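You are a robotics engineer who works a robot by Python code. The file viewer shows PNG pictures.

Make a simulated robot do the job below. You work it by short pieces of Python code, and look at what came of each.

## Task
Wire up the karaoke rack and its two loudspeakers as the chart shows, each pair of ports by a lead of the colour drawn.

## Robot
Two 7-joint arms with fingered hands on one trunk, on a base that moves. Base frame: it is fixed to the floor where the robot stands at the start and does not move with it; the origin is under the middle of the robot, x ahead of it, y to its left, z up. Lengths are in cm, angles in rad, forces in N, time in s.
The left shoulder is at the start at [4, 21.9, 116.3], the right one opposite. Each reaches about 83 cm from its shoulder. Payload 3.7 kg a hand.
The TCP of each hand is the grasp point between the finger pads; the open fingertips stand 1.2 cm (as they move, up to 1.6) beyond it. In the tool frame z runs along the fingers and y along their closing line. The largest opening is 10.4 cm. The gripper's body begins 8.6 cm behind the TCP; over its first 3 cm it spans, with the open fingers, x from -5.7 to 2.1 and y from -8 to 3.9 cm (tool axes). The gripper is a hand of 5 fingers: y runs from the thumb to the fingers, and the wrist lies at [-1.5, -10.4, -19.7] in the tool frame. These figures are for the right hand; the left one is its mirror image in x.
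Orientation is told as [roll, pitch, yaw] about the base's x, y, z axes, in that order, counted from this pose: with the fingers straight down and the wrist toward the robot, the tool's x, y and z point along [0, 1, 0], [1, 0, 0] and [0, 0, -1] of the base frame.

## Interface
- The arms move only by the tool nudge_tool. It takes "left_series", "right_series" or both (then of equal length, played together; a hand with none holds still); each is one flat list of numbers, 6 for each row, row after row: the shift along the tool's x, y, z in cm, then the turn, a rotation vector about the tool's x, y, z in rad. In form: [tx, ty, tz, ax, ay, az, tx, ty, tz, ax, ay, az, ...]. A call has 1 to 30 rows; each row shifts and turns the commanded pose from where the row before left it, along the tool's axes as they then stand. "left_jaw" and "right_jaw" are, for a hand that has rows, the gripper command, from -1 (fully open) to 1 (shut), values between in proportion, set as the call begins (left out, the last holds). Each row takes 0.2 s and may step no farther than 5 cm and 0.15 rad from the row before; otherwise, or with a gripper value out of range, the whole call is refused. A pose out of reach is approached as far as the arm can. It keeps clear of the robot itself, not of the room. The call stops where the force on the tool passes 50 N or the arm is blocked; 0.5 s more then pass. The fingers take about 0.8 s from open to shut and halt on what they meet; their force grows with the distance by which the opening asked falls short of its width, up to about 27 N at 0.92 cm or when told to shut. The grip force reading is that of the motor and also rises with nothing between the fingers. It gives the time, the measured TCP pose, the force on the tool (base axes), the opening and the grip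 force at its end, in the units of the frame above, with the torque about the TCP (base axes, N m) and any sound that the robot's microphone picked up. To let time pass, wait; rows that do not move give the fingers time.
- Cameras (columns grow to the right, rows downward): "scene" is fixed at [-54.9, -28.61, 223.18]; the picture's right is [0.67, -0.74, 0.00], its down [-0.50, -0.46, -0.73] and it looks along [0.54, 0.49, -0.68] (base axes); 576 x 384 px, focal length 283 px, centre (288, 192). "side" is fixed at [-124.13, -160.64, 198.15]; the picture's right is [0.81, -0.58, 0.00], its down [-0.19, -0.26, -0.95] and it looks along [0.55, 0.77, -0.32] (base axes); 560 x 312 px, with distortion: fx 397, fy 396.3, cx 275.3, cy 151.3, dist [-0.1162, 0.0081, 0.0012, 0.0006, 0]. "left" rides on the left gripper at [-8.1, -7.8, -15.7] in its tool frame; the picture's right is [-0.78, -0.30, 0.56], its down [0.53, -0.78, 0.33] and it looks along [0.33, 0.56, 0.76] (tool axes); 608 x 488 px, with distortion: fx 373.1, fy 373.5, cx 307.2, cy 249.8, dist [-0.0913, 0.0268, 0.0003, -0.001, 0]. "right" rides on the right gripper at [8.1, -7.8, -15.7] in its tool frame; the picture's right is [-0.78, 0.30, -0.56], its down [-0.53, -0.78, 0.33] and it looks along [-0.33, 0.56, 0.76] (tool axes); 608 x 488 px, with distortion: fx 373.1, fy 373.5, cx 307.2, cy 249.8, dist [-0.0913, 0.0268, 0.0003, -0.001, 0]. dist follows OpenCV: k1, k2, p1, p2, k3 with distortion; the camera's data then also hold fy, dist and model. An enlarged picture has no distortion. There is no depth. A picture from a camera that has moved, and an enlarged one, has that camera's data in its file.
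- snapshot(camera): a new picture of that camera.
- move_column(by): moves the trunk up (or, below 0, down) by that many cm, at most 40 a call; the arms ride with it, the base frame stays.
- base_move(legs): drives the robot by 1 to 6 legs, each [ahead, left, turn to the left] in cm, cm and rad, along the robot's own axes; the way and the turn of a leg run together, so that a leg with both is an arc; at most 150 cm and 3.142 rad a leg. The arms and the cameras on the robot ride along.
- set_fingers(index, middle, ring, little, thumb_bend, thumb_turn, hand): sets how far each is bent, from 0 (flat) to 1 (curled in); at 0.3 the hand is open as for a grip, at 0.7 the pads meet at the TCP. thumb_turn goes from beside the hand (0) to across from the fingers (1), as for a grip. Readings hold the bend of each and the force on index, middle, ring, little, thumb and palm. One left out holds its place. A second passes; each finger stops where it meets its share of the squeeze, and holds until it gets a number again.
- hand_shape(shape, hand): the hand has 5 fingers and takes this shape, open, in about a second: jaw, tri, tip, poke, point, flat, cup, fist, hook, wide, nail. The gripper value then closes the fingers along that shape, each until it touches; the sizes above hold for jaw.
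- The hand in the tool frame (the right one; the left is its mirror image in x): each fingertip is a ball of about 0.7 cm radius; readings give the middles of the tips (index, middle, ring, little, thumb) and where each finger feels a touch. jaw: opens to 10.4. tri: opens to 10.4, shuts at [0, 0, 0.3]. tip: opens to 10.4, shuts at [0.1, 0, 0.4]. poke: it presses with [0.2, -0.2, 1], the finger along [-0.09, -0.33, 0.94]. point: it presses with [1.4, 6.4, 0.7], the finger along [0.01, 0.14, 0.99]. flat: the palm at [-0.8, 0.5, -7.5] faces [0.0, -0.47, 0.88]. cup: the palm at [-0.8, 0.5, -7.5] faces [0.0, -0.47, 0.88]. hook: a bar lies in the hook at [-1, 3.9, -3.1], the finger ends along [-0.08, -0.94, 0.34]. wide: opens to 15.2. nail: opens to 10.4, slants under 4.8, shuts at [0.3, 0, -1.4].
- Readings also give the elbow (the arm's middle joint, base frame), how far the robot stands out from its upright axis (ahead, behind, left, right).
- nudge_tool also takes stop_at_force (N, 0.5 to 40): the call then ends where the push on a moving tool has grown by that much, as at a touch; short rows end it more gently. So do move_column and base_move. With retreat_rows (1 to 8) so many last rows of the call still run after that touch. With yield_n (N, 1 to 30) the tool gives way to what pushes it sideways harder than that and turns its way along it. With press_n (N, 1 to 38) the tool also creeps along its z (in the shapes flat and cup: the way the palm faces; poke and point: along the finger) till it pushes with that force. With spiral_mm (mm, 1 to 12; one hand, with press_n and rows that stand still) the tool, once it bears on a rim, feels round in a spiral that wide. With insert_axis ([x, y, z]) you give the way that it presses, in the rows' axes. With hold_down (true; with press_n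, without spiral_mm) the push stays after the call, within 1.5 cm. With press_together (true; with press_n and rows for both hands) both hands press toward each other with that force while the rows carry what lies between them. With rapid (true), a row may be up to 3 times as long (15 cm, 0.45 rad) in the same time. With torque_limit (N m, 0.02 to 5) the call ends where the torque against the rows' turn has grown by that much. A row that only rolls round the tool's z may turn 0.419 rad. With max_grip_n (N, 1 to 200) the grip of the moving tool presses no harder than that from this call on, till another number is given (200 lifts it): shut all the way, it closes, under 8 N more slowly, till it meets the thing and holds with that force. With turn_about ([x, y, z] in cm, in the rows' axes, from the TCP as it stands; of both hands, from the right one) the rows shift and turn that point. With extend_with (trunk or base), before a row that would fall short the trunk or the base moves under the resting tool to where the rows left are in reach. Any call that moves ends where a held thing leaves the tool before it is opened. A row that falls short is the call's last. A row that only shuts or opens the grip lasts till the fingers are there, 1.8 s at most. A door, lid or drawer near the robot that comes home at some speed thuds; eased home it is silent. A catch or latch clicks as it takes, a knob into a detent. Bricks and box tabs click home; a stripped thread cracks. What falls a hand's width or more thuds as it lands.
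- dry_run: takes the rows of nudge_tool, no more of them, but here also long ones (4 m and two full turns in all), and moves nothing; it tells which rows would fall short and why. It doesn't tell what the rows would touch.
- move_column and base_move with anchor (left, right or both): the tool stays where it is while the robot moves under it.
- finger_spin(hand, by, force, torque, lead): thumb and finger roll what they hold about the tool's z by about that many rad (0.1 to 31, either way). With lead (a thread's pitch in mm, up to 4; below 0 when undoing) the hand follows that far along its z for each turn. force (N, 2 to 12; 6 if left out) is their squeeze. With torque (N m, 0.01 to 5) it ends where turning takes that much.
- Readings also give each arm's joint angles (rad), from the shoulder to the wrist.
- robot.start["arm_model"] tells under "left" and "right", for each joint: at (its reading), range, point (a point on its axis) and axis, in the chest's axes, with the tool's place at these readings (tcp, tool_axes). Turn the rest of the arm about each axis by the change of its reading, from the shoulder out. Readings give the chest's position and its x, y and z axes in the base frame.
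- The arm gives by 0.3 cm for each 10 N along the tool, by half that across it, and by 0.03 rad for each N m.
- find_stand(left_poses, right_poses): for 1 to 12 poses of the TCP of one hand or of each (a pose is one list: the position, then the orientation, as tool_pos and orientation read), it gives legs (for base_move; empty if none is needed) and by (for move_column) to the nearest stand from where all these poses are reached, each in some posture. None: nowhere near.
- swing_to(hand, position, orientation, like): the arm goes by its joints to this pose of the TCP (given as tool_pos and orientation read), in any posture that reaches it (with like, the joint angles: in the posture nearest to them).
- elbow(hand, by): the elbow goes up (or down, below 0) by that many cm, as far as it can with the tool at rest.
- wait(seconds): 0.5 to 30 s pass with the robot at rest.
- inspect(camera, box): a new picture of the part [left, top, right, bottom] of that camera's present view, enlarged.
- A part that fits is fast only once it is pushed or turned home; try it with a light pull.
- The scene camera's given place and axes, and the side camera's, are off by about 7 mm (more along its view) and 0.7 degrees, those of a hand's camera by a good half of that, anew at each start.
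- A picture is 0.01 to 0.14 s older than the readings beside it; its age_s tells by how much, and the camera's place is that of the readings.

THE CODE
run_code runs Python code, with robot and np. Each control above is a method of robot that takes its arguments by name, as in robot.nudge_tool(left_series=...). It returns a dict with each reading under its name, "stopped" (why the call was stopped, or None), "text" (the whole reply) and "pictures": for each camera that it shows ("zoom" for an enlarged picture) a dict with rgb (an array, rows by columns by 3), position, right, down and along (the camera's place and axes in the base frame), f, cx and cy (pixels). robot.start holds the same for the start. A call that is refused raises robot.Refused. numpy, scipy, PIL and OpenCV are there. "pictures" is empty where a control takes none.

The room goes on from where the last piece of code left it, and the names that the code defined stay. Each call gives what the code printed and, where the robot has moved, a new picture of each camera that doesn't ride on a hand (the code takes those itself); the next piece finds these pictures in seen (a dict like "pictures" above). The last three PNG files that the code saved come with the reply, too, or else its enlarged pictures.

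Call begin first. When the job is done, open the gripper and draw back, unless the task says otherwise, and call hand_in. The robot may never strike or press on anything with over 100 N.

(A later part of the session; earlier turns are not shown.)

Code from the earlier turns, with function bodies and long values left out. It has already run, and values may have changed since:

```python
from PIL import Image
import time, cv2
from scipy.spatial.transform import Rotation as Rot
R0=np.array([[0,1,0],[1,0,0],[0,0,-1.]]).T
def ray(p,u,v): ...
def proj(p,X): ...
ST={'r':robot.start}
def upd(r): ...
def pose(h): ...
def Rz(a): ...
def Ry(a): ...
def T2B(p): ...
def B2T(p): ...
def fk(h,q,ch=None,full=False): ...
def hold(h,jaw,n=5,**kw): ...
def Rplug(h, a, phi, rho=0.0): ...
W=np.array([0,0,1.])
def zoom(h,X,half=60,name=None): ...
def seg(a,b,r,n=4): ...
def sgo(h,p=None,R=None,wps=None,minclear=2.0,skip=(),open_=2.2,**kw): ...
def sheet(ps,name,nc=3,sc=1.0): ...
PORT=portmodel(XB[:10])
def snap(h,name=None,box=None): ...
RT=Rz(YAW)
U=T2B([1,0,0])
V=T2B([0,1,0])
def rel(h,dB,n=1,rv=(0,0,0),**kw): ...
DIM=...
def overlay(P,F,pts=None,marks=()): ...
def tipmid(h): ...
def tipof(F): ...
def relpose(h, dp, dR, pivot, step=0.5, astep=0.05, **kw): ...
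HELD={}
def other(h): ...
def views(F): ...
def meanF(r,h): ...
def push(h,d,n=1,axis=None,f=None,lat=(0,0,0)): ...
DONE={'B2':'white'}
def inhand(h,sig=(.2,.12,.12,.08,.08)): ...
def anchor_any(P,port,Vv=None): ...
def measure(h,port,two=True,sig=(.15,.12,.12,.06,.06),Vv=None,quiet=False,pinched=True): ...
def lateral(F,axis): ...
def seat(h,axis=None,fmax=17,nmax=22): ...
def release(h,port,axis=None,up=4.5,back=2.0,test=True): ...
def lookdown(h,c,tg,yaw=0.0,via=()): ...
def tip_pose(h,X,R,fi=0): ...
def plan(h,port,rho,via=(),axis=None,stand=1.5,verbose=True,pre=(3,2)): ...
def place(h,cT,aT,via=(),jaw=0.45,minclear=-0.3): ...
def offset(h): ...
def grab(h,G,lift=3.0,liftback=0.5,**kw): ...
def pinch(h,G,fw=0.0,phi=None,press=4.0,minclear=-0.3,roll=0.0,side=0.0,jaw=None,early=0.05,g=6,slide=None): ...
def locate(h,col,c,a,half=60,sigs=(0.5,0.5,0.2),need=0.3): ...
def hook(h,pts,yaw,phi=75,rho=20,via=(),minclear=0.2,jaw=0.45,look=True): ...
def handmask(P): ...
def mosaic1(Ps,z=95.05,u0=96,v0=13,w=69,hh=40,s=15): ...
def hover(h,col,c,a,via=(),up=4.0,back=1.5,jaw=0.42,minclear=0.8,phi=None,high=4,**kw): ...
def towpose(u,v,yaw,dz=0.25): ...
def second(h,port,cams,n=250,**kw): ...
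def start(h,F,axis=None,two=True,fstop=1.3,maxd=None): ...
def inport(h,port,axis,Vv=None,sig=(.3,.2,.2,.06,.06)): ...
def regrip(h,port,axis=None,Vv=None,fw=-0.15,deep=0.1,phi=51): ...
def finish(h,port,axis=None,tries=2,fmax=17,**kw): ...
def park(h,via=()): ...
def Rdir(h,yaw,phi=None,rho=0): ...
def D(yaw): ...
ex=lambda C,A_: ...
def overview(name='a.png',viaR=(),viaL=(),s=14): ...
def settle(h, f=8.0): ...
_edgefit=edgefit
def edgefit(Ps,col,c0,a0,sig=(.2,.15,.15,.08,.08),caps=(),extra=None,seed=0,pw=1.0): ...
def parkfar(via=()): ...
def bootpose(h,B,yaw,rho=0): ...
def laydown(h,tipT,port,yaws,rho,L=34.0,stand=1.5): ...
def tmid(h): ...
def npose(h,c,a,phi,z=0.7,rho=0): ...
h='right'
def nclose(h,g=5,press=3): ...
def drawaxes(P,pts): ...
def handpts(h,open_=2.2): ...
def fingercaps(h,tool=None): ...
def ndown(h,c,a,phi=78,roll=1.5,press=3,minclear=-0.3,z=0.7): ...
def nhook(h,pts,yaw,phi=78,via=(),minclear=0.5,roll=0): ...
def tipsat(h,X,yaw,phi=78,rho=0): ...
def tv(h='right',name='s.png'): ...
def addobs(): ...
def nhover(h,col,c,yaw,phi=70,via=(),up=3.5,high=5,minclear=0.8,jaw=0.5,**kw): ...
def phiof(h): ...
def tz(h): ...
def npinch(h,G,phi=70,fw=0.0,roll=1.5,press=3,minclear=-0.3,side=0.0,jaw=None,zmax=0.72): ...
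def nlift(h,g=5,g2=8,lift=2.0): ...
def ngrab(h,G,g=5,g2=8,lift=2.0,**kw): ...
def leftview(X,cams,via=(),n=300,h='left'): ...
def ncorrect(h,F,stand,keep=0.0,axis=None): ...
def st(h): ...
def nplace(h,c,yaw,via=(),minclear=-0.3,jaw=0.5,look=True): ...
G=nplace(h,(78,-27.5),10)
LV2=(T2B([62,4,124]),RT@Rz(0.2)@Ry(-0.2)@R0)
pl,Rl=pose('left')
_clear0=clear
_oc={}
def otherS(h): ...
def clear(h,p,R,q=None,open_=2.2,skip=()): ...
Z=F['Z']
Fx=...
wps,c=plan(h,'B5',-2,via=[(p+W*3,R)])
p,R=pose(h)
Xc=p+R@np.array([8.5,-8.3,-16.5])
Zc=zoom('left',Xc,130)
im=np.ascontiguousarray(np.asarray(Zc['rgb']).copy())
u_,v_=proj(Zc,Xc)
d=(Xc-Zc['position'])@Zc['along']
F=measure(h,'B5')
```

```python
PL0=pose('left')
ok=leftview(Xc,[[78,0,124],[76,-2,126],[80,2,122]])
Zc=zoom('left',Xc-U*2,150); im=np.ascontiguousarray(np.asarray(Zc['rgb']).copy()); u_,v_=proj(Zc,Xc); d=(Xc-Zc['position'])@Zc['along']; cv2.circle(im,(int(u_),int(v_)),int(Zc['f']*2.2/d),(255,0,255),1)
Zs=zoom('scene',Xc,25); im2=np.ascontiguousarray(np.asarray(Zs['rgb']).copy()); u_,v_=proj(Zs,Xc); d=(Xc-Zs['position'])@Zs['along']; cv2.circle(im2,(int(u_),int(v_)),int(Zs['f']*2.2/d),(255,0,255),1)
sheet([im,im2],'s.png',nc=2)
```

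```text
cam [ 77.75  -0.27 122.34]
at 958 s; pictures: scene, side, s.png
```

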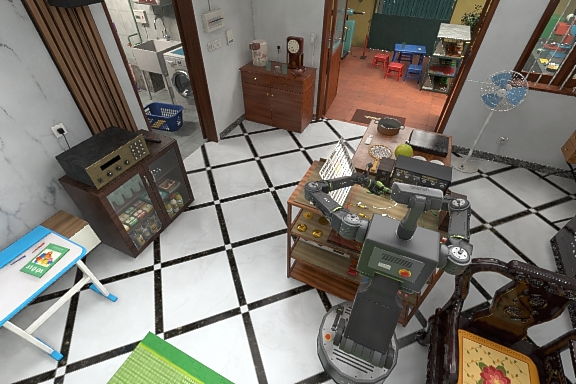

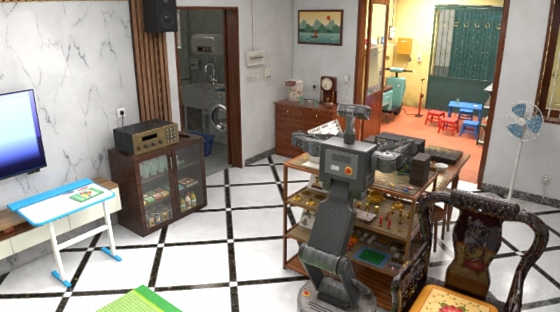

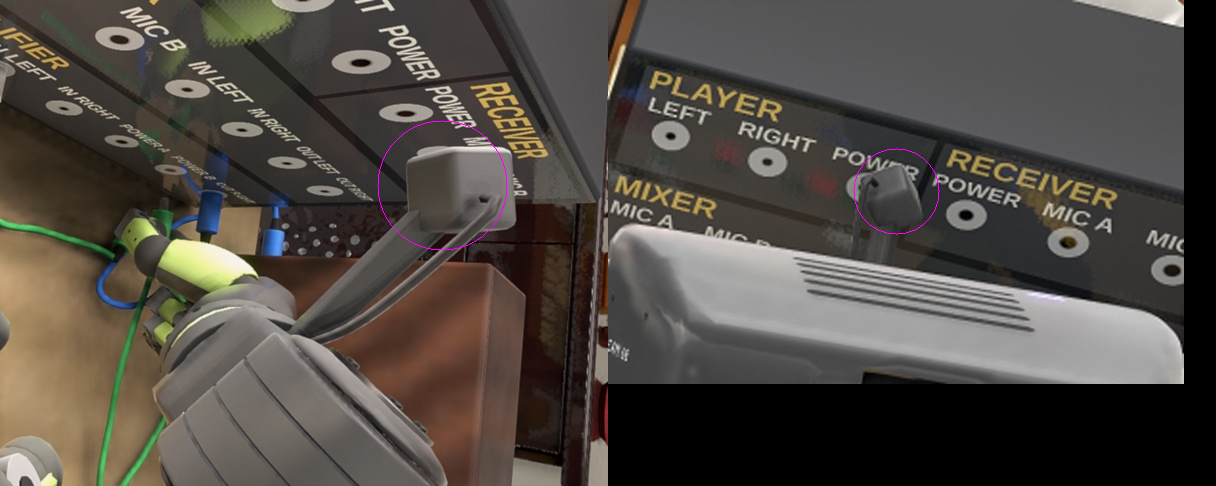

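```python
_hp2=handpts
def handpts(h,open_=2.2):
    S_=_hp2(h,open_).copy(); S_[-1]=[8.6*(1 if h=='right' else -1),-8.4,-16.8,1.7]; return S_
sgo('left',*PL0,quiet=True); upd(robot.wait(seconds=0.5))
F=measure(h,'B5')
r=rel(h,PORT['B5']-U*0.4-tipof(F),2); upd(robot.wait(seconds=0.5)); F=measure(h,'B5'); ims=views(F)
print(clear(h,pose(h)[0]+U*1.3,pose(h)[1],open_=1.3,skip=('tips','pB6')))
d0=(tipof(F)-PORT['B5'])@U
r=push(h,-d0-0.1,lat=lateral(F,U))
for k in range(6):
    r=push(h,0.18); st(h)
    if -meanF(r,h)@U>3.5 or r['snd']: break
sheet(ims+[zoom(h,PORT['B5']-U*1.5,62),zoom('left',PORT['B5']-U*0.7,36)],'s.png',nc=2)
```

```text
tip-port [-1.72  0.08  0.09] yaw 1.5 pitch 4.6 [(0.43, 79), (0.08, 9)] ['B5', 'B5'] ct [ 0.51 -0.23 -1.15] at [ 0.89 -0.11  0.45]
  tip-port [-0.29  0.16  0.24] yaw 2.5 pitch 6.4 [(0.47, 81), (0.27, 3)] [None, 'B5'] ct [ 0.55 -0.29 -1.27] at [ 0.9  -0.13  0.42]
(-0.1, 'rack', 'cam', 50)
  push 0.19  uvz [ 88.5  -35.51  96.37] F [-0.3  0.4 -0.1] T [-0.02 -0.02  0.01] fing 5.5 5.4  
  push 0.18  uvz [ 88.58 -35.56  96.37] F [-0.2 -0.1 -0. ] T [-0.03  0.02 -0.01] fing 5.5 5.5  
   5.5 5.5 [0.37, 0.76, -1.31] [0.28, -1.38, -1.56] F [-0.2 -0.1 -0. ] gf 5.1 w 0.42 [0.75, 1.0, 1.0, 1.0, 0.5, 1.0]
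  push 0.18  uvz [ 88.77 -35.47  96.4 ] F [-3.  -0.2  0.1] T [-0.01 -0.03  0.02] fing 6.2 5.7  
   6.2 5.7 [0.37, 0.76, -1.31] [0.28, -1.38, -1.56] F [-3.  -0.2  0.1] gf 4.5 w 0.44 [0.75, 1.0, 1.0, 1.0, 0.5, 1.0]
  push 0.18  uvz [ 88.83 -35.47  96.46] F [-5.8 -0.1  0.9] T [ 0.   -0.06  0.  ] fing 7.0 6.5  
   7.0 6.5 [0.37, 0.76, -1.31] [0.28, -1.38, -1.56] F [-5.8 -0.1  0.9] gf 5.0 w 0.45 [0.75, 1.0, 1.0, 1.0, 0.5, 1.0]
at 966 s; pictures: scene, side, s.png
```

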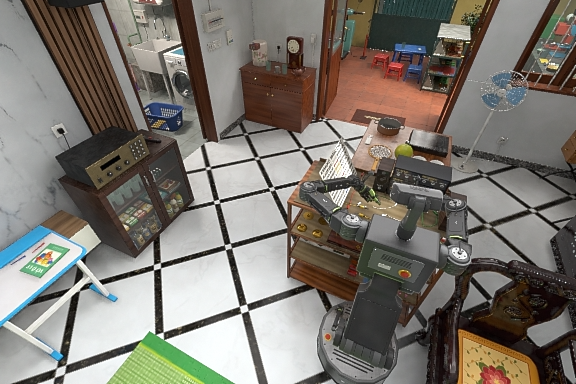

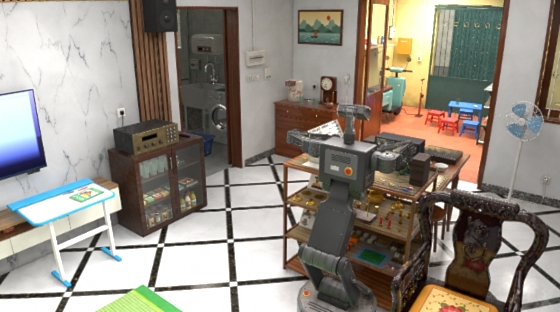

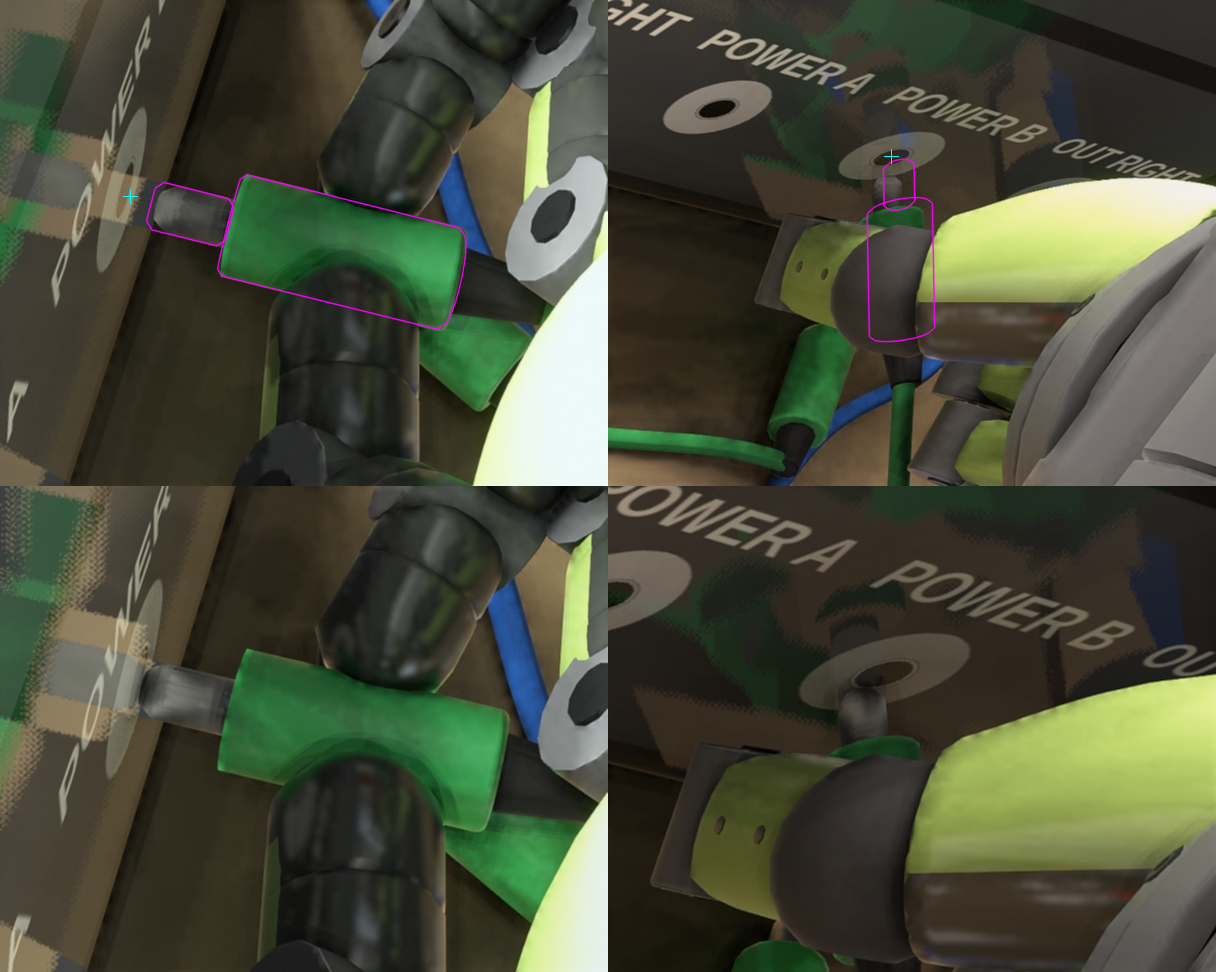

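```python
r=rel(h,-U*0.75); upd(robot.wait(seconds=0.5)); st(h)
def twoz(h,port,hf=(34,24)):
    X=PORT[port]-U*0.6
    A=anchor_any(zoom(h,X,hf[0]),port); B=anchor_any(zoom(other(h),X,hf[1]),port); return A,B
def mark(P,pts,gain=1.8):
    im=np.clip(np.asarray(P['rgb']).astype(float)*gain,0,255).astype(np.uint8).copy()
    for X,c in pts:
        u,v=proj(P,X); cv2.drawMarker(im,(int(round(u)),int(round(v))),c,cv2.MARKER_CROSS,12,1)
    for x in range(0,im.shape[1],50): cv2.line(im,(x,0),(x,6),(255,255,0),1); cv2.putText(im,str(x),(x+2,16),0,0.35,(255,255,0),1)
    for y in range(0,im.shape[0],50): cv2.line(im,(0,y),(6,y),(255,255,0),1); cv2.putText(im,str(y),(8,y+4),0,0.35,(255,255,0),1)
    return im
A,B=twoz(h,'B5'); print(A['anch'],B['anch'])
mk=[(PORT['B5']-U*d,(0,255,255)) for d in (0,0.5,1.0,1.5)]
sheet([mark(A,mk),mark(B,mk)],'s.png',nc=2)
```

```text
4.2 4.1 [0.37, 0.76, -1.31] [0.26, -1.32, -1.62] F [-0.5 -0.3  0.2] gf 3.4 w 0.44 [0.75, 0.97, 0.99, 1.0, 0.5, 1.0]
None B5
at 968 s; pictures: scene, side, s.png
```

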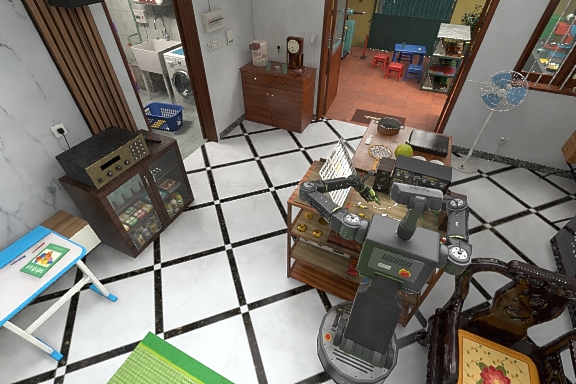

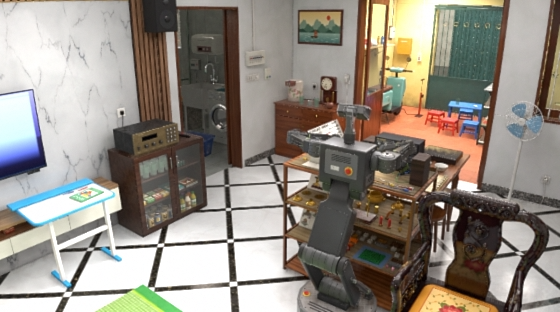

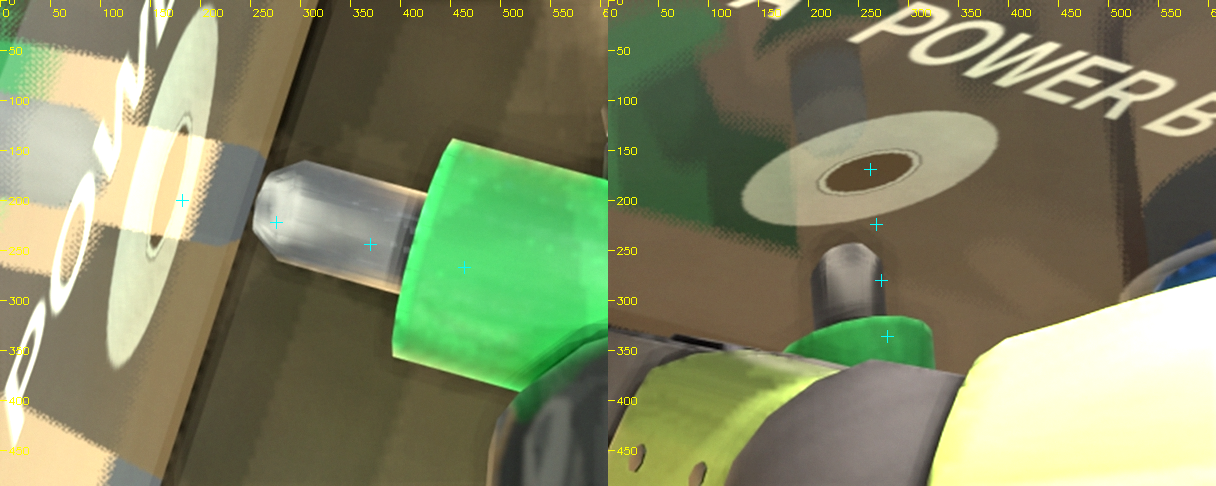

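```python
def anch_px(P,port,px):
    o,d=ray(P,*px); e=(PORT[port]-o); e=e-d*(e@d); Q=dict(P,position=P['position']+e,anch=port,shift=P.get('shift',0)+e)
    if 'tool' in P: Q['tool']=(P['tool'][0]+e,P['tool'][1])
    return Q
def tri2(Ps,pxs):
    M=np.zeros((3,3)); b=np.zeros(3); rs=[ray(P,*px) for P,px in zip(Ps,pxs)]
    for o,d in rs: N_=np.eye(3)-np.outer(d,d); M+=N_; b+=N_@o
    X=np.linalg.solve(M,b); return X,[round(float(np.linalg.norm(np.cross(X-o,d))),3) for o,d in rs]
A=anch_px(A,'B5',(167,187)); B=anch_px(B,'B5',(262,171)); print(B2T(A['shift']),B2T(B['shift']))
X,res=tri2([A,B],[(259,201),(236,254)]); print(B2T(X-PORT['B5']),res)
p,R=A['tool']; print('tip in tool',R.T@(X-p),'pinch',tmid(h)); ax=R.T@(X-p)-tmid(h); print(ax/np.linalg.norm(ax),B2T(R@ax/np.linalg.norm(ax)))
```

```text
[-0.09  0.03 -0.03] [-0.04 -0.08  0.08]
[-0.42 -0.32 -0.53] [0.019, 0.019]
tip in tool [ 2.25 -0.29  0.09] pinch [ 0.32 -0.28 -1.47]
[ 0.78 -0.    0.63] [ 0.99 -0.09 -0.12]
at 968 s; pictures: none, as the robot has not moved
```

```python
def tipmove(h,X,port,stand,dyaw=0,dpitch=0):
    dR=Rot.from_rotvec(W*np.radians(dyaw)).as_matrix()@Rot.from_rotvec(-V*np.radians(dpitch)).as_matrix()
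    r=relpose(h,PORT[port]-U*stand-X,dR,X); upd(robot.wait(seconds=0.5)); return r
def look2(h,port,name='s.png',hf=(34,24)):
    A,B=twoz(h,port,hf); mk=[(PORT[port]-U*d,(0,255,255)) for d in (0,0.5,1.0,1.5)]
    sheet([mark(A,mk,1.5),mark(B,mk,1.5)],name,nc=2); print(A['anch'],B['anch']); return A,B
tipmove(h,X,'B5',0.45,dyaw=3,dpitch=4); A,B=look2(h,'B5')
```

```text
None B5
at 970 s; pictures: scene, side, s.png
```

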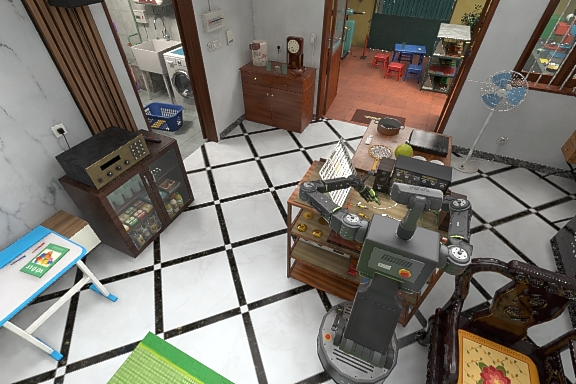

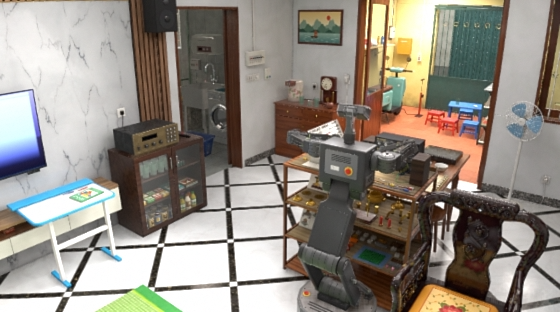

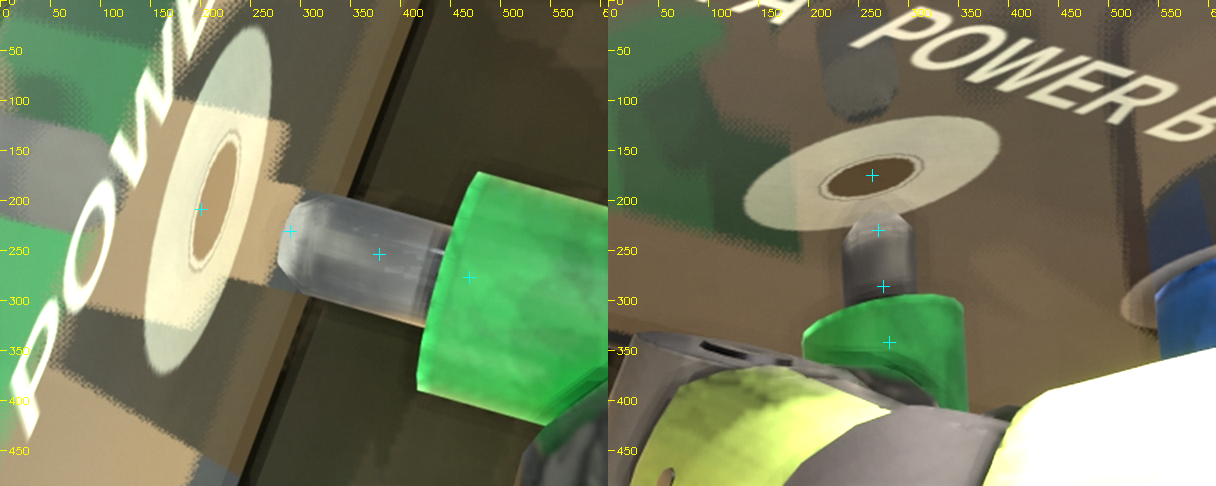

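```python
def readtip(A,B,port,pa,ta,pb,tb):
    A=anch_px(A,port,pa) if pa else A; B=anch_px(B,port,pb) if pb else B; X,res=tri2([A,B],[ta,tb]); p,R=A['tool']; ax=X-(p+R@tmid(A['h'])); ax=B2T(ax/np.linalg.norm(ax))
    print('  tip-port',B2T(X-PORT[port]),res,'pinch->tip yaw %.1f pitch %.1f'%(np.degrees(np.arctan2(ax[1],ax[0])),np.degrees(np.arcsin(ax[2])))); return X
X=readtip(A,B,'B5',(214,201),(283,233),(264,176),(269,219))
e=PORT['B5']-X; d0=e@U; e=e-U*d0
r=push(h,d0-0.1,lat=e*0.7)
for k in range(7):
    r=push(h,0.18); st(h)
    if -meanF(r,h)@U>6 or r['snd'] or abs(r[h+'_fingertips'][0][0])>0.6: break
A,B=look2(h,'B5',hf=(60,30))
```

```text
tip-port [-0.45  0.12  0.09] [0.007, 0.007] pinch->tip yaw -0.4 pitch -0.1
  push 0.35  uvz [ 88.55 -35.4   96.71] F [ 0.3  0.1 -0.1] T [ 0.01 -0.    0.  ] fing 4.1 4.0  
  push 0.18  uvz [ 88.78 -35.28  96.77] F [-0.4 -0.5  0.2] T [ 0.03  0.01 -0.01] fing 4.4 4.0  
   4.4 4.0 [0.37, 0.76, -1.31] [0.26, -1.32, -1.62] F [-0.4 -0.5  0.2] gf 3.2 w 0.44 [0.75, 0.97, 0.99, 1.0, 0.5, 1.0]
  push 0.18  uvz [ 89.05 -35.4   96.77] F [-2.9 -0.8 -0.3] T [-0.03  0.02  0.  ] fing 5.8 4.9  
   5.8 4.9 [0.37, 0.76, -1.31] [0.22, -1.27, -1.52] F [-2.9 -0.8 -0.3] gf 5.0 w 0.36 [0.75, 0.98, 1.0, 1.0, 0.5, 1.0]
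  push 0.18  uvz [ 89.14 -35.49  96.84] F [-3.5 -0.7  0. ] T [ 0.   -0.02 -0.01] fing 6.3 5.5  
   6.3 5.5 [0.37, 0.76, -1.31] [0.22, -1.27, -1.52] F [-3.5 -0.7  0. ] gf 4.9 w 0.36 [0.75, 0.99, 1.0, 1.0, 0.5, 1.0]
  push 0.18  uvz [ 89.2  -35.39  96.84] F [-5.  -1.4 -0. ] T [-0.02 -0.07 -0.05] fing 6.9 5.4  
   6.9 5.4 [0.37, 0.76, -1.31] [0.14, -1.3, -1.58] F [-5.  -1.4 -0. ] gf 4.9 w 0.36 [0.75, 0.99, 1.0, 1.0, 0.5, 1.0]
  push 0.18  uvz [ 89.25 -35.36  96.76] F [-5.3 -1.  -0.1] T [ 0.   -0.05 -0.01] fing 7.4 6.0  
   7.4 6.0 [0.37, 0.76, -1.31] [0.14, -1.3, -1.58] F [-5.3 -1.  -0.1] gf 5.1 w 0.38 [0.75, 0.99, 1.0, 1.0, 0.5, 1.0]
  push 0.18  uvz [ 89.54 -35.43  96.72] F [-6.8 -0.8 -0.3] T [ 0.02 -0.05 -0.02] fing 7.6 6.5  
   7.6 6.5 [0.37, 0.76, -1.31] [0.14, -1.3, -1.58] F [-6.8 -0.8 -0.3] gf 5.0 w 0.39 [0.75, 0.99, 1.0, 1.0, 0.5, 1.0]
None None
at 978 s; pictures: scene, side, s.png
```

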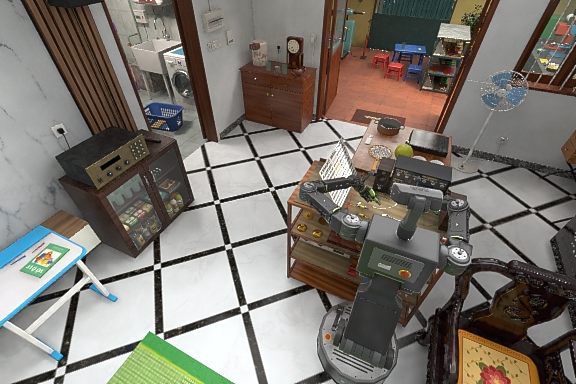

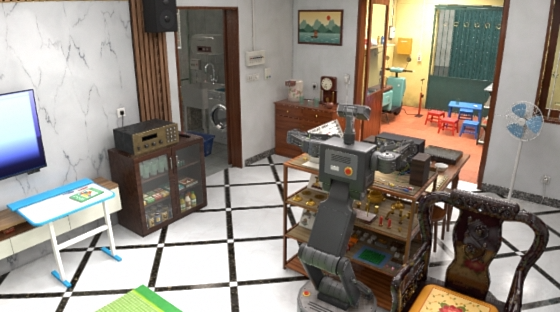

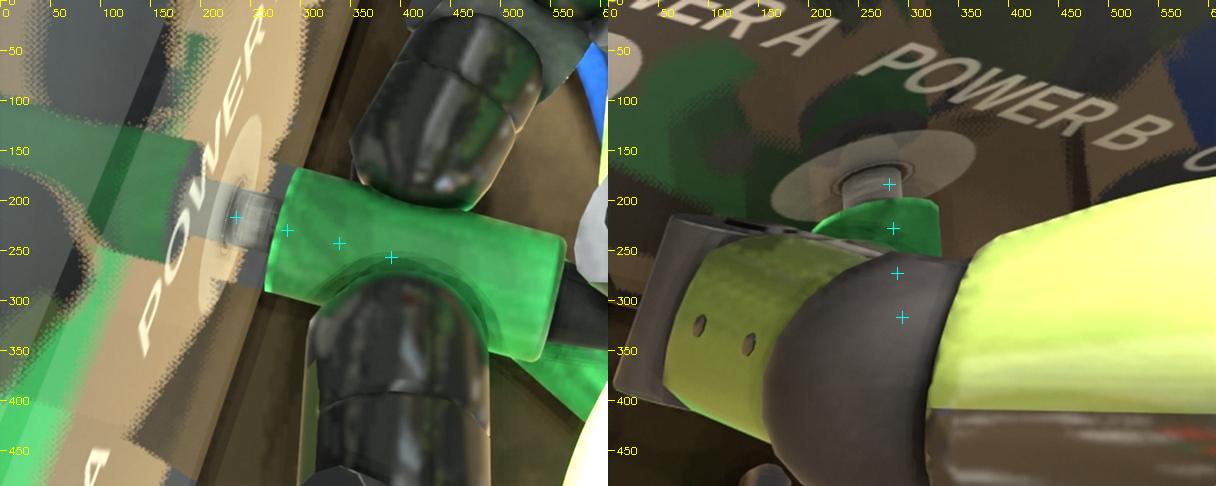

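```python
for k in range(7):
    r=push(h,0.18,lat=V*np.clip(meanF(ST['r'],h)@V/35,-.05,.05)); st(h)
    if -meanF(r,h)@U>14 or r['snd'] or abs(r[h+'_fingertips'][0][0])>0.6 or r[h+'_finger forces'][0]<2: break
A,B=look2(h,'B5',hf=(60,30))
```

```text
push 0.18  uvz [ 89.6  -35.36  96.79] F [-7.1 -0.9 -0.1] T [ 0.01 -0.08  0.01] fing 7.7 6.9  
   7.7 6.9 [0.37, 0.76, -1.31] [0.14, -1.3, -1.58] F [-7.1 -0.9 -0.1] gf 5.4 w 0.39 [0.75, 0.99, 1.0, 1.0, 0.5, 1.0]
  push 0.18  uvz [ 89.84 -35.37  96.81] F [-7.6 -0.   0.4] T [-0.01 -0.06  0.05] fing 7.4 7.5  
   7.4 7.5 [0.37, 0.76, -1.31] [0.14, -1.3, -1.58] F [-7.6 -0.   0.4] gf 4.8 w 0.39 [0.75, 0.99, 1.0, 1.0, 0.5, 1.0]
  push 0.18  uvz [ 89.88 -35.52  96.8 ] F [-7.   0.2 -0. ] T [-0.   -0.04 -0.02] fing 7.5 7.6  
   7.5 7.6 [0.37, 0.76, -1.31] [0.14, -1.3, -1.58] F [-7.   0.2 -0. ] gf 5.1 w 0.39 [0.75, 0.99, 1.0, 1.0, 0.5, 1.0]
  push 0.18  uvz [ 90.08 -35.39  96.8 ] F [-7.6 -0.   0. ] T [ 0.02 -0.07  0.04] fing 7.7 7.6  
   7.7 7.6 [0.37, 0.76, -1.31] [0.14, -1.3, -1.58] F [-7.6 -0.   0. ] gf 4.4 w 0.39 [0.75, 0.99, 1.0, 1.0, 0.5, 1.0]
  push 0.18  uvz [ 90.41 -35.46  96.82] F [-7.5 -1.1 -0.2] T [ 0.   -0.05  0.02] fing 7.8 6.7  
   7.8 6.7 [0.32, 0.82, -1.3] [0.14, -1.3, -1.58] F [-7.5 -1.1 -0.2] gf 5.0 w 0.39 [0.75, 0.99, 1.0, 1.0, 0.5, 1.0]
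  push 0.18  uvz [ 90.31 -35.38  96.91] F [-10.8  -0.2   1.5] T [ 0.   -0.06  0.  ] fing 11.7 8.1  
   11.7 8.1 [0.41, 0.76, -1.33] [0.14, -1.3, -1.58] F [-10.8  -0.2   1.5] gf 4.8 w 0.45 [0.75, 0.99, 1.0, 1.0, 0.5, 1.0]
  push 0.18  uvz [ 90.32 -35.37  96.91] F [-13.5  -1.    0.4] T [ 0.01 -0.11 -0.01] fing 14.8 7.5  
   14.8 7.5 [0.41, 0.76, -1.33] [0.14, -1.3, -1.58] F [-13.5  -1.    0.4] gf 5.0 w 0.47 [0.75, 0.99, 1.0, 1.0, 0.5, 1.0]
None None
at 985 s; pictures: scene, side, s.png
```

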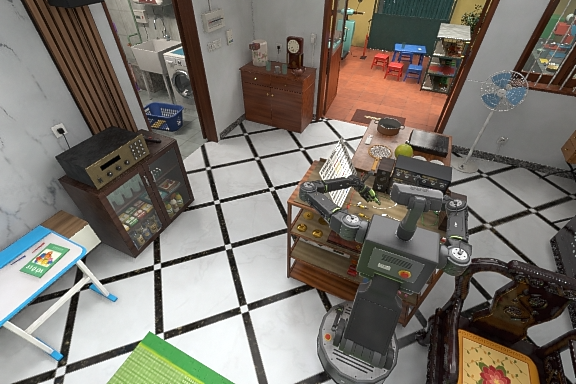

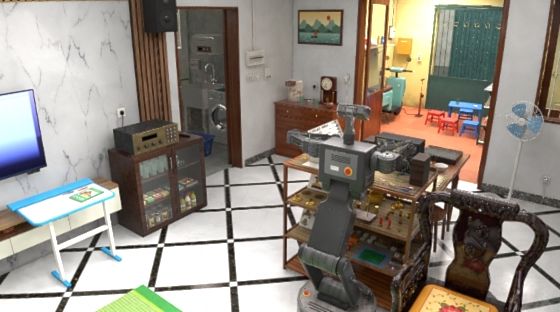

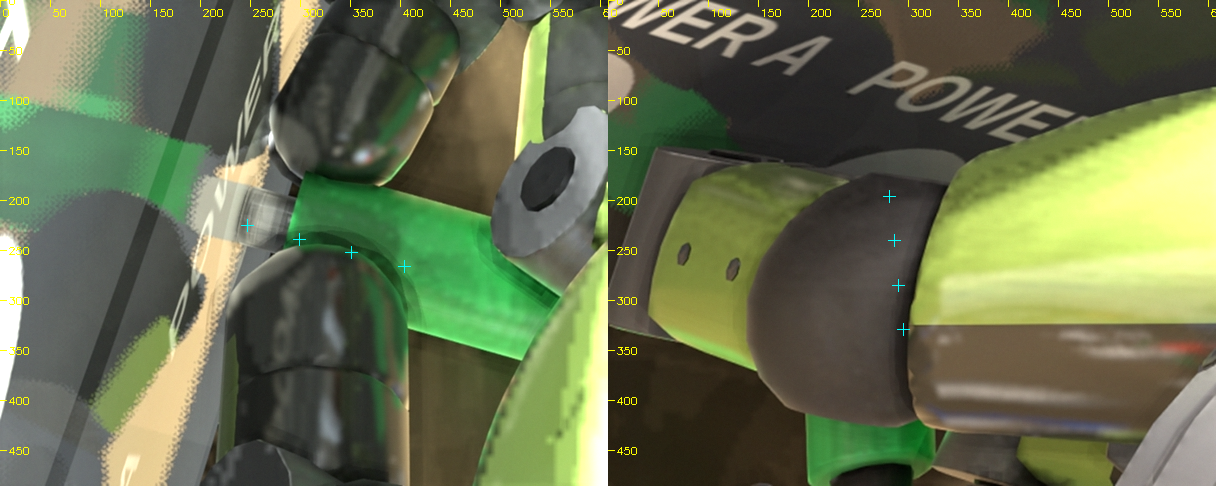

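```python
r=rel(h,-U*0.55); r=upd(robot.wait(seconds=0.5)); st(h)
r=hold(h,0.64,n=3,max_grip_n=200); r=upd(robot.wait(seconds=0.5)); st(h)
r=rel(h,-U*0.8+W*0.3,2); r=rel(h,-U*0.7+W*3,4); upd(robot.wait(seconds=0.5))
A,B=look2(h,'B5',hf=(70,45))
```

```text
6.5 7.1 [0.41, 0.76, -1.33] [0.14, -1.3, -1.58] F [-2.6  0.8  0.1] gf 5.4 w 0.41 [0.75, 0.99, 1.0, 1.0, 0.5, 1.0]
   0.1 0.1 [0.35, 1.69, -1.42] [0.17, -1.78, -1.5] F [-0.3  0.2  0.6] gf 0.0 w 1.94 [0.72, 0.93, 0.95, 0.96, 0.5, 1.0]
None None
at 990 s; pictures: scene, side, s.png
```

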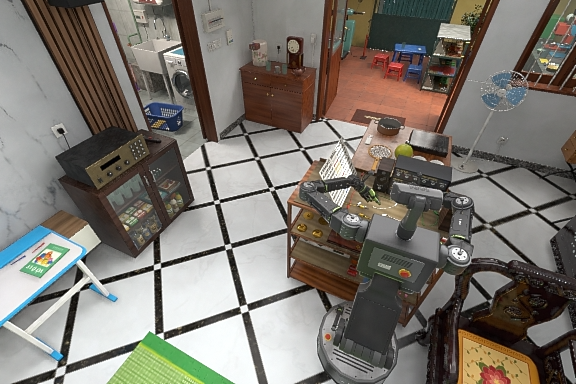

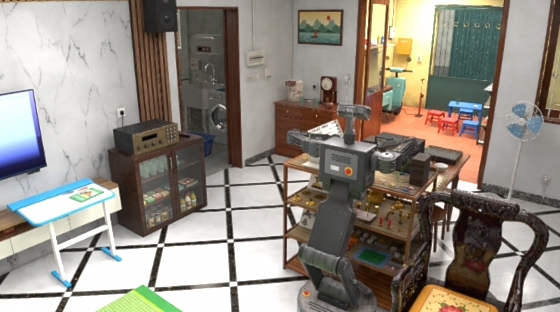

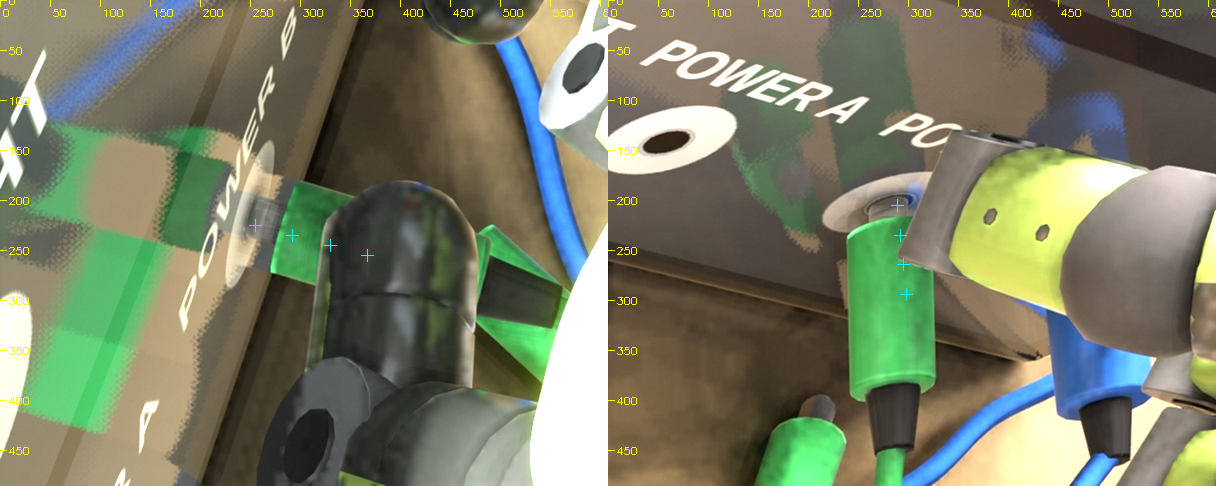

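```python
def totip(h,port,col,depth,rho=0,phi=51,fw=-0.35,shape='tip'):
    s=1 if h=='right' else -1; D_=DIM[col]
    p,R=pose(h); zt=B2T(PORT[port])[2]
    Rg=Rplug(h,U,np.radians(phi),np.radians(rho)); want=np.array([s*np.sin(np.radians(phi)),0,np.cos(np.radians(phi))]); dn=np.array([-s*want[2],0,abs(want[0])])
    cnew=np.array([0.06*s,0,0.35])-want*fw-dn*0.1; cB=PORT[port]-U*(D_['L']/2+D_['pl']-depth); pg=cB-Rg@cnew
    sgo(h,wps=[(pg+W*6-U*2.5,Rg)],minclear=0.3,skip=('tips',),quiet=True,step=2)
    if ST['r'][h+'_shape']!=shape: upd(robot.hand_shape(shape=shape,hand=h))
    r=hold(h,0.54,n=4,max_grip_n=200)
    sgo(h,wps=[(pg+W*2.2-U*0.3,Rg)],minclear=0.3,skip=('tips',),quiet=True,step=1.5,open_=1.8); upd(robot.wait(seconds=0.5))
    p,R=pose(h); HELD[h]=(col,R.T@(cB-p),R.T@U); F=inport(h,port,U,V,sig=(.3,.2,.2,.04,.04))
    p,R=pose(h); d=R@(HELD[h][1]-cnew); print('  move',B2T(d))
    r=rel(h,d-np.array([0,0,d[2]]),1); r=rel(h,W*d[2],6,stop_at_force=2.0); HELD[h]=(col,cnew,HELD[h][2]); upd(robot.wait(seconds=0.5)); print('  ',r['stopped'],B2T(pose(h)[0]))
    F=inport(h,port,U,V,sig=(.2,.15,.15,.04,.04)); return F,cnew
F,cnew=totip(h,'B5','green',0.5)
sheet([views(F)[0],zoom('left',PORT['B5']-U*1.5,40)],'s.png',nc=2); print(cnew)
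```

```text
depth 0.51 of 0.90 yaw 0.1 pitch 3.8 [(0.29, 85)] None ct [-0.91  0.05  2.57]
  move [ 0.3  -0.06 -2.44]
   None [ 88.34 -35.    98.2 ]
  depth 0.56 of 0.90 yaw 0.3 pitch 4.8 [(0.36, 97)] None ct [ 0.4  -0.04  0.5 ]
[0.39 0.   0.49]
at 999 s; pictures: scene, side, s.png
```

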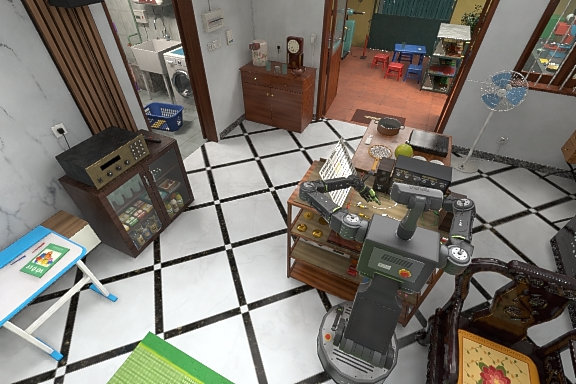

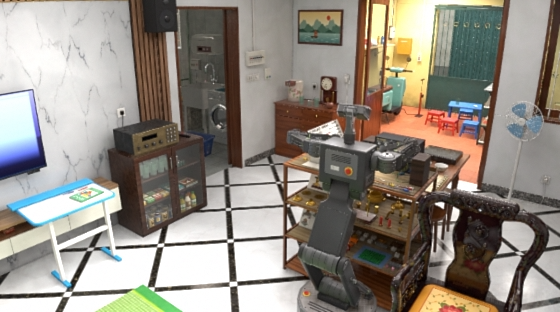

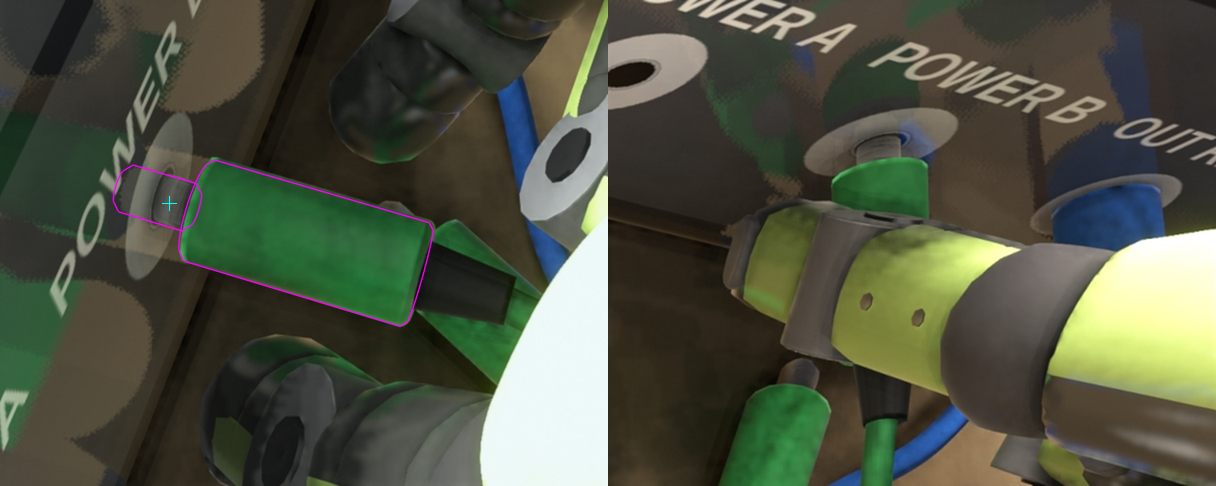

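```python
r=rel(h,-W*0.12)
r=hold(h,1,n=3,max_grip_n=5); r=hold(h,1,n=3,max_grip_n=18); r=upd(robot.wait(seconds=0.5)); st(h)
r=seat(h,U,fmax=17,nmax=10)
sheet([zoom(h,PORT['B5']-U*1.5,62),zoom('left',PORT['B5']-U*1.5,40)],'s.png',nc=2)
```

```text
17.1 16.3 [0.1, 0.97, 0.39] [0.08, -1.04, 0.3] F [ 0.7 -0.7  0.3] gf 18.3 w 0.49 [0.67, 1.0, 1.0, 1.0, 0.68, 1.0]
  push 0.35  uvz [ 88.31 -35.03  98.01] F [-4.9 -1.2  0.5] T [-0.02 -0.   -0.03] fing 18.2 17.0  
  push 0.35  uvz [ 88.49 -35.04  97.95] F [-10.7  -2.    1. ] T [-0.01  0.01 -0.04] fing 19.9 18.7  
  push 0.25  uvz [ 88.73 -35.04  98.09] F [-14.1  -1.6   1.2] T [ 0.02  0.   -0.04] fing 19.8 18.8  
  push 0.15  uvz [ 88.92 -35.02  97.99] F [-10.8  -0.4   1.4] T [-0.03  0.04 -0.05] fing 19.2 19.0 ['heard: snap']
at 1008 s; pictures: scene, side, s.png
```

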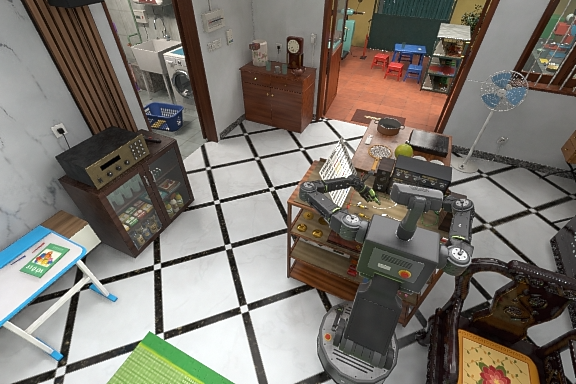

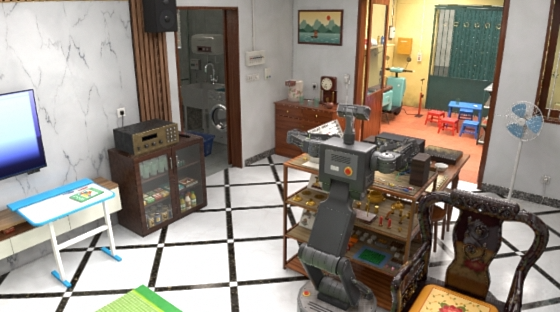

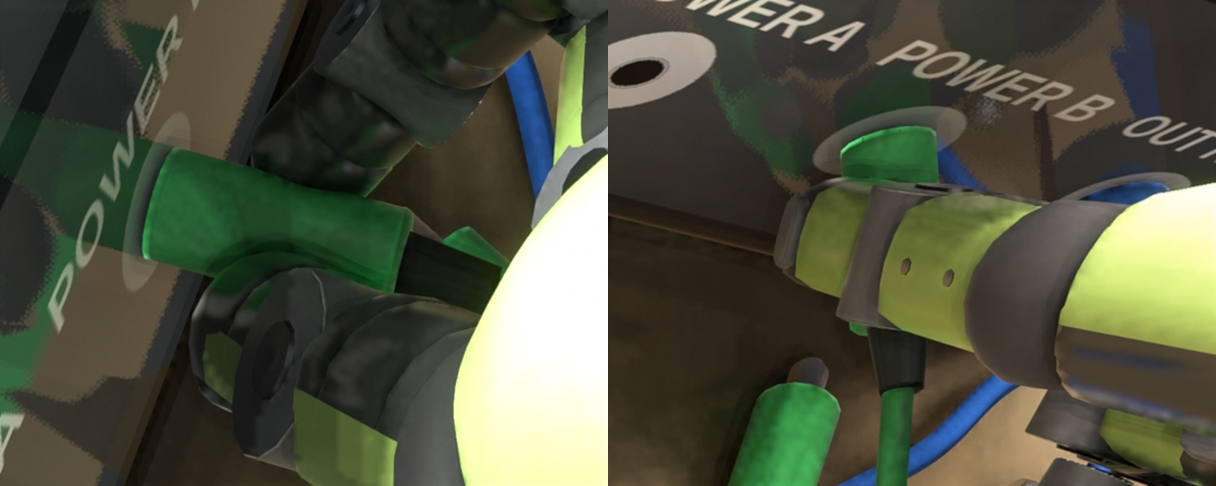

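```python
F=release(h,'B5'); print(DONE); addobs()
pl,Rl=pose('left'); sgo('left',wps=[(pl+V*4+W*5-U*3,Rl),LV2],quiet=True)
p,R=pose(h)
Pl,Pr=overview('a.png',viaR=[(p+W*6-U*6,R)])
```

```text
pull test 4.3 N 16.7
  depth 0.97 of 0.90 yaw -1.8 pitch 2.6 [(0.33, 97)] None ct [ 0.63 -0.04  0.45]
{'B2': 'white', 'SR': 'blue', 'B6': 'blue', 'B5': 'green'}
Traceback (most recent call last):
  File "code174", line 5, in <module>
    Pl,Pr=overview('a.png',viaR=[(p+W*6-U*6,R)])
          ~~~~~~~~^^^^^^^^^^^^^^^^^^^^^^^^^^^^^^
  File "code114", line 5, in overview
    Pr=lookdown('right',[64,-37,135.],[74,-50,95],-0.2,via=viaR)
  File "code82", line 7, in lookdown
    p,R=campose(h,T2B(c),T2B(tg),Rnear=RT@Rz(yaw)@R0); sgo(h,wps=list(via)+[(p,R)],quiet=True); upd(robot.wait(seconds=0.5)); return snap(h)
                                                       ~~~^^^^^^^^^^^^^^^^^^^^^^^^^^^^^^^^^^^^
  File "code32", line 50, in sgo
    if c['clear'][0]<minclear or c['err']>0.5: raise RuntimeError('unsafe path %s %s margin %.2f err %.2f q %s'%(h,c['clear'],c['margin'],c['err'],c['end'][2]))
                                               ^^^^^^^^^^^^^^^^^^^^^^^^^^^^^^^^^^^^^^^^^^^^^^^^^^^^^^^^^^^^^^^^^^^^^^^^^^^^^^^^^^^^^^^^^^^^^^^^^^^^^^^^^^^^^^^^^
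RuntimeError: unsafe path right (0.8, 'spkR', 'hand', 25) margin 0.31 err 0.00 q [ 2.09  1.03 -1.62  2.06 -1.45  1.6  -1.81]
at 1022 s; pictures: scene, side, 1373_zoom.png
```

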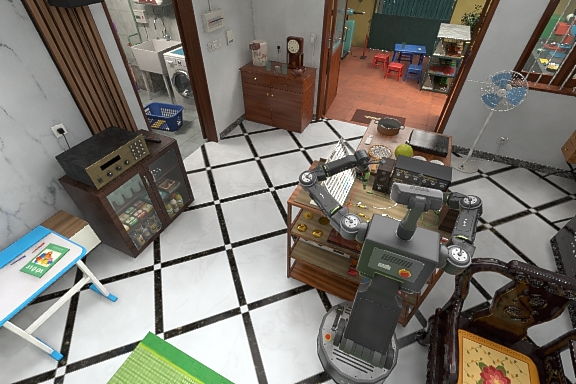

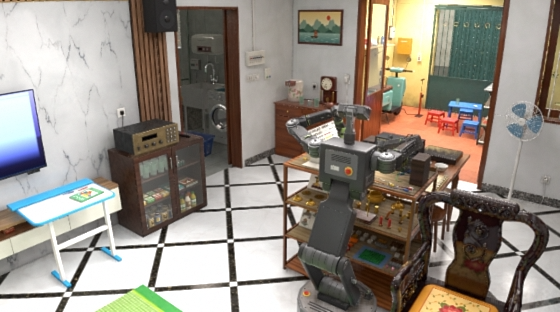

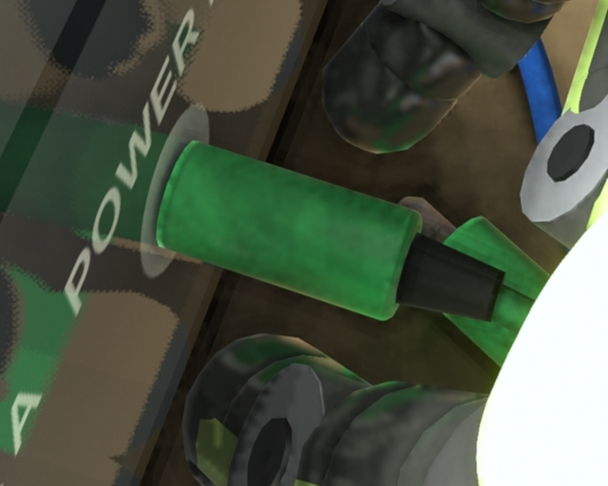

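```python
def upvia(h):
    p,R=pose(h); t=B2T(p); out=[]
    if t[0]>78: out.append((T2B([t[0]-4,t[1],t[2]+3]),R))
    out.append((T2B([min(t[0]-4,72) if t[0]>74 else t[0],np.clip(t[1],-34,2),max(t[2],117)]),R)); return out
def ov(name='a.png'):
    Pl=lookdown('left',[64,-5,135.],[76,4,95],0.1,via=upvia('left') if B2T(pose('left')[0])[2]<112 else ())
    Pr=lookdown('right',[64,-37,135.],[74,-50,95],-0.2,via=upvia('right') if B2T(pose('right')[0])[2]<112 else ())
    Image.fromarray(mosaic1([Pr,Pl],s=14)).save(name); return Pl,Pr
Pl,Pr=ov()
```

```text
at 1028 s; pictures: scene, side, a.png
```

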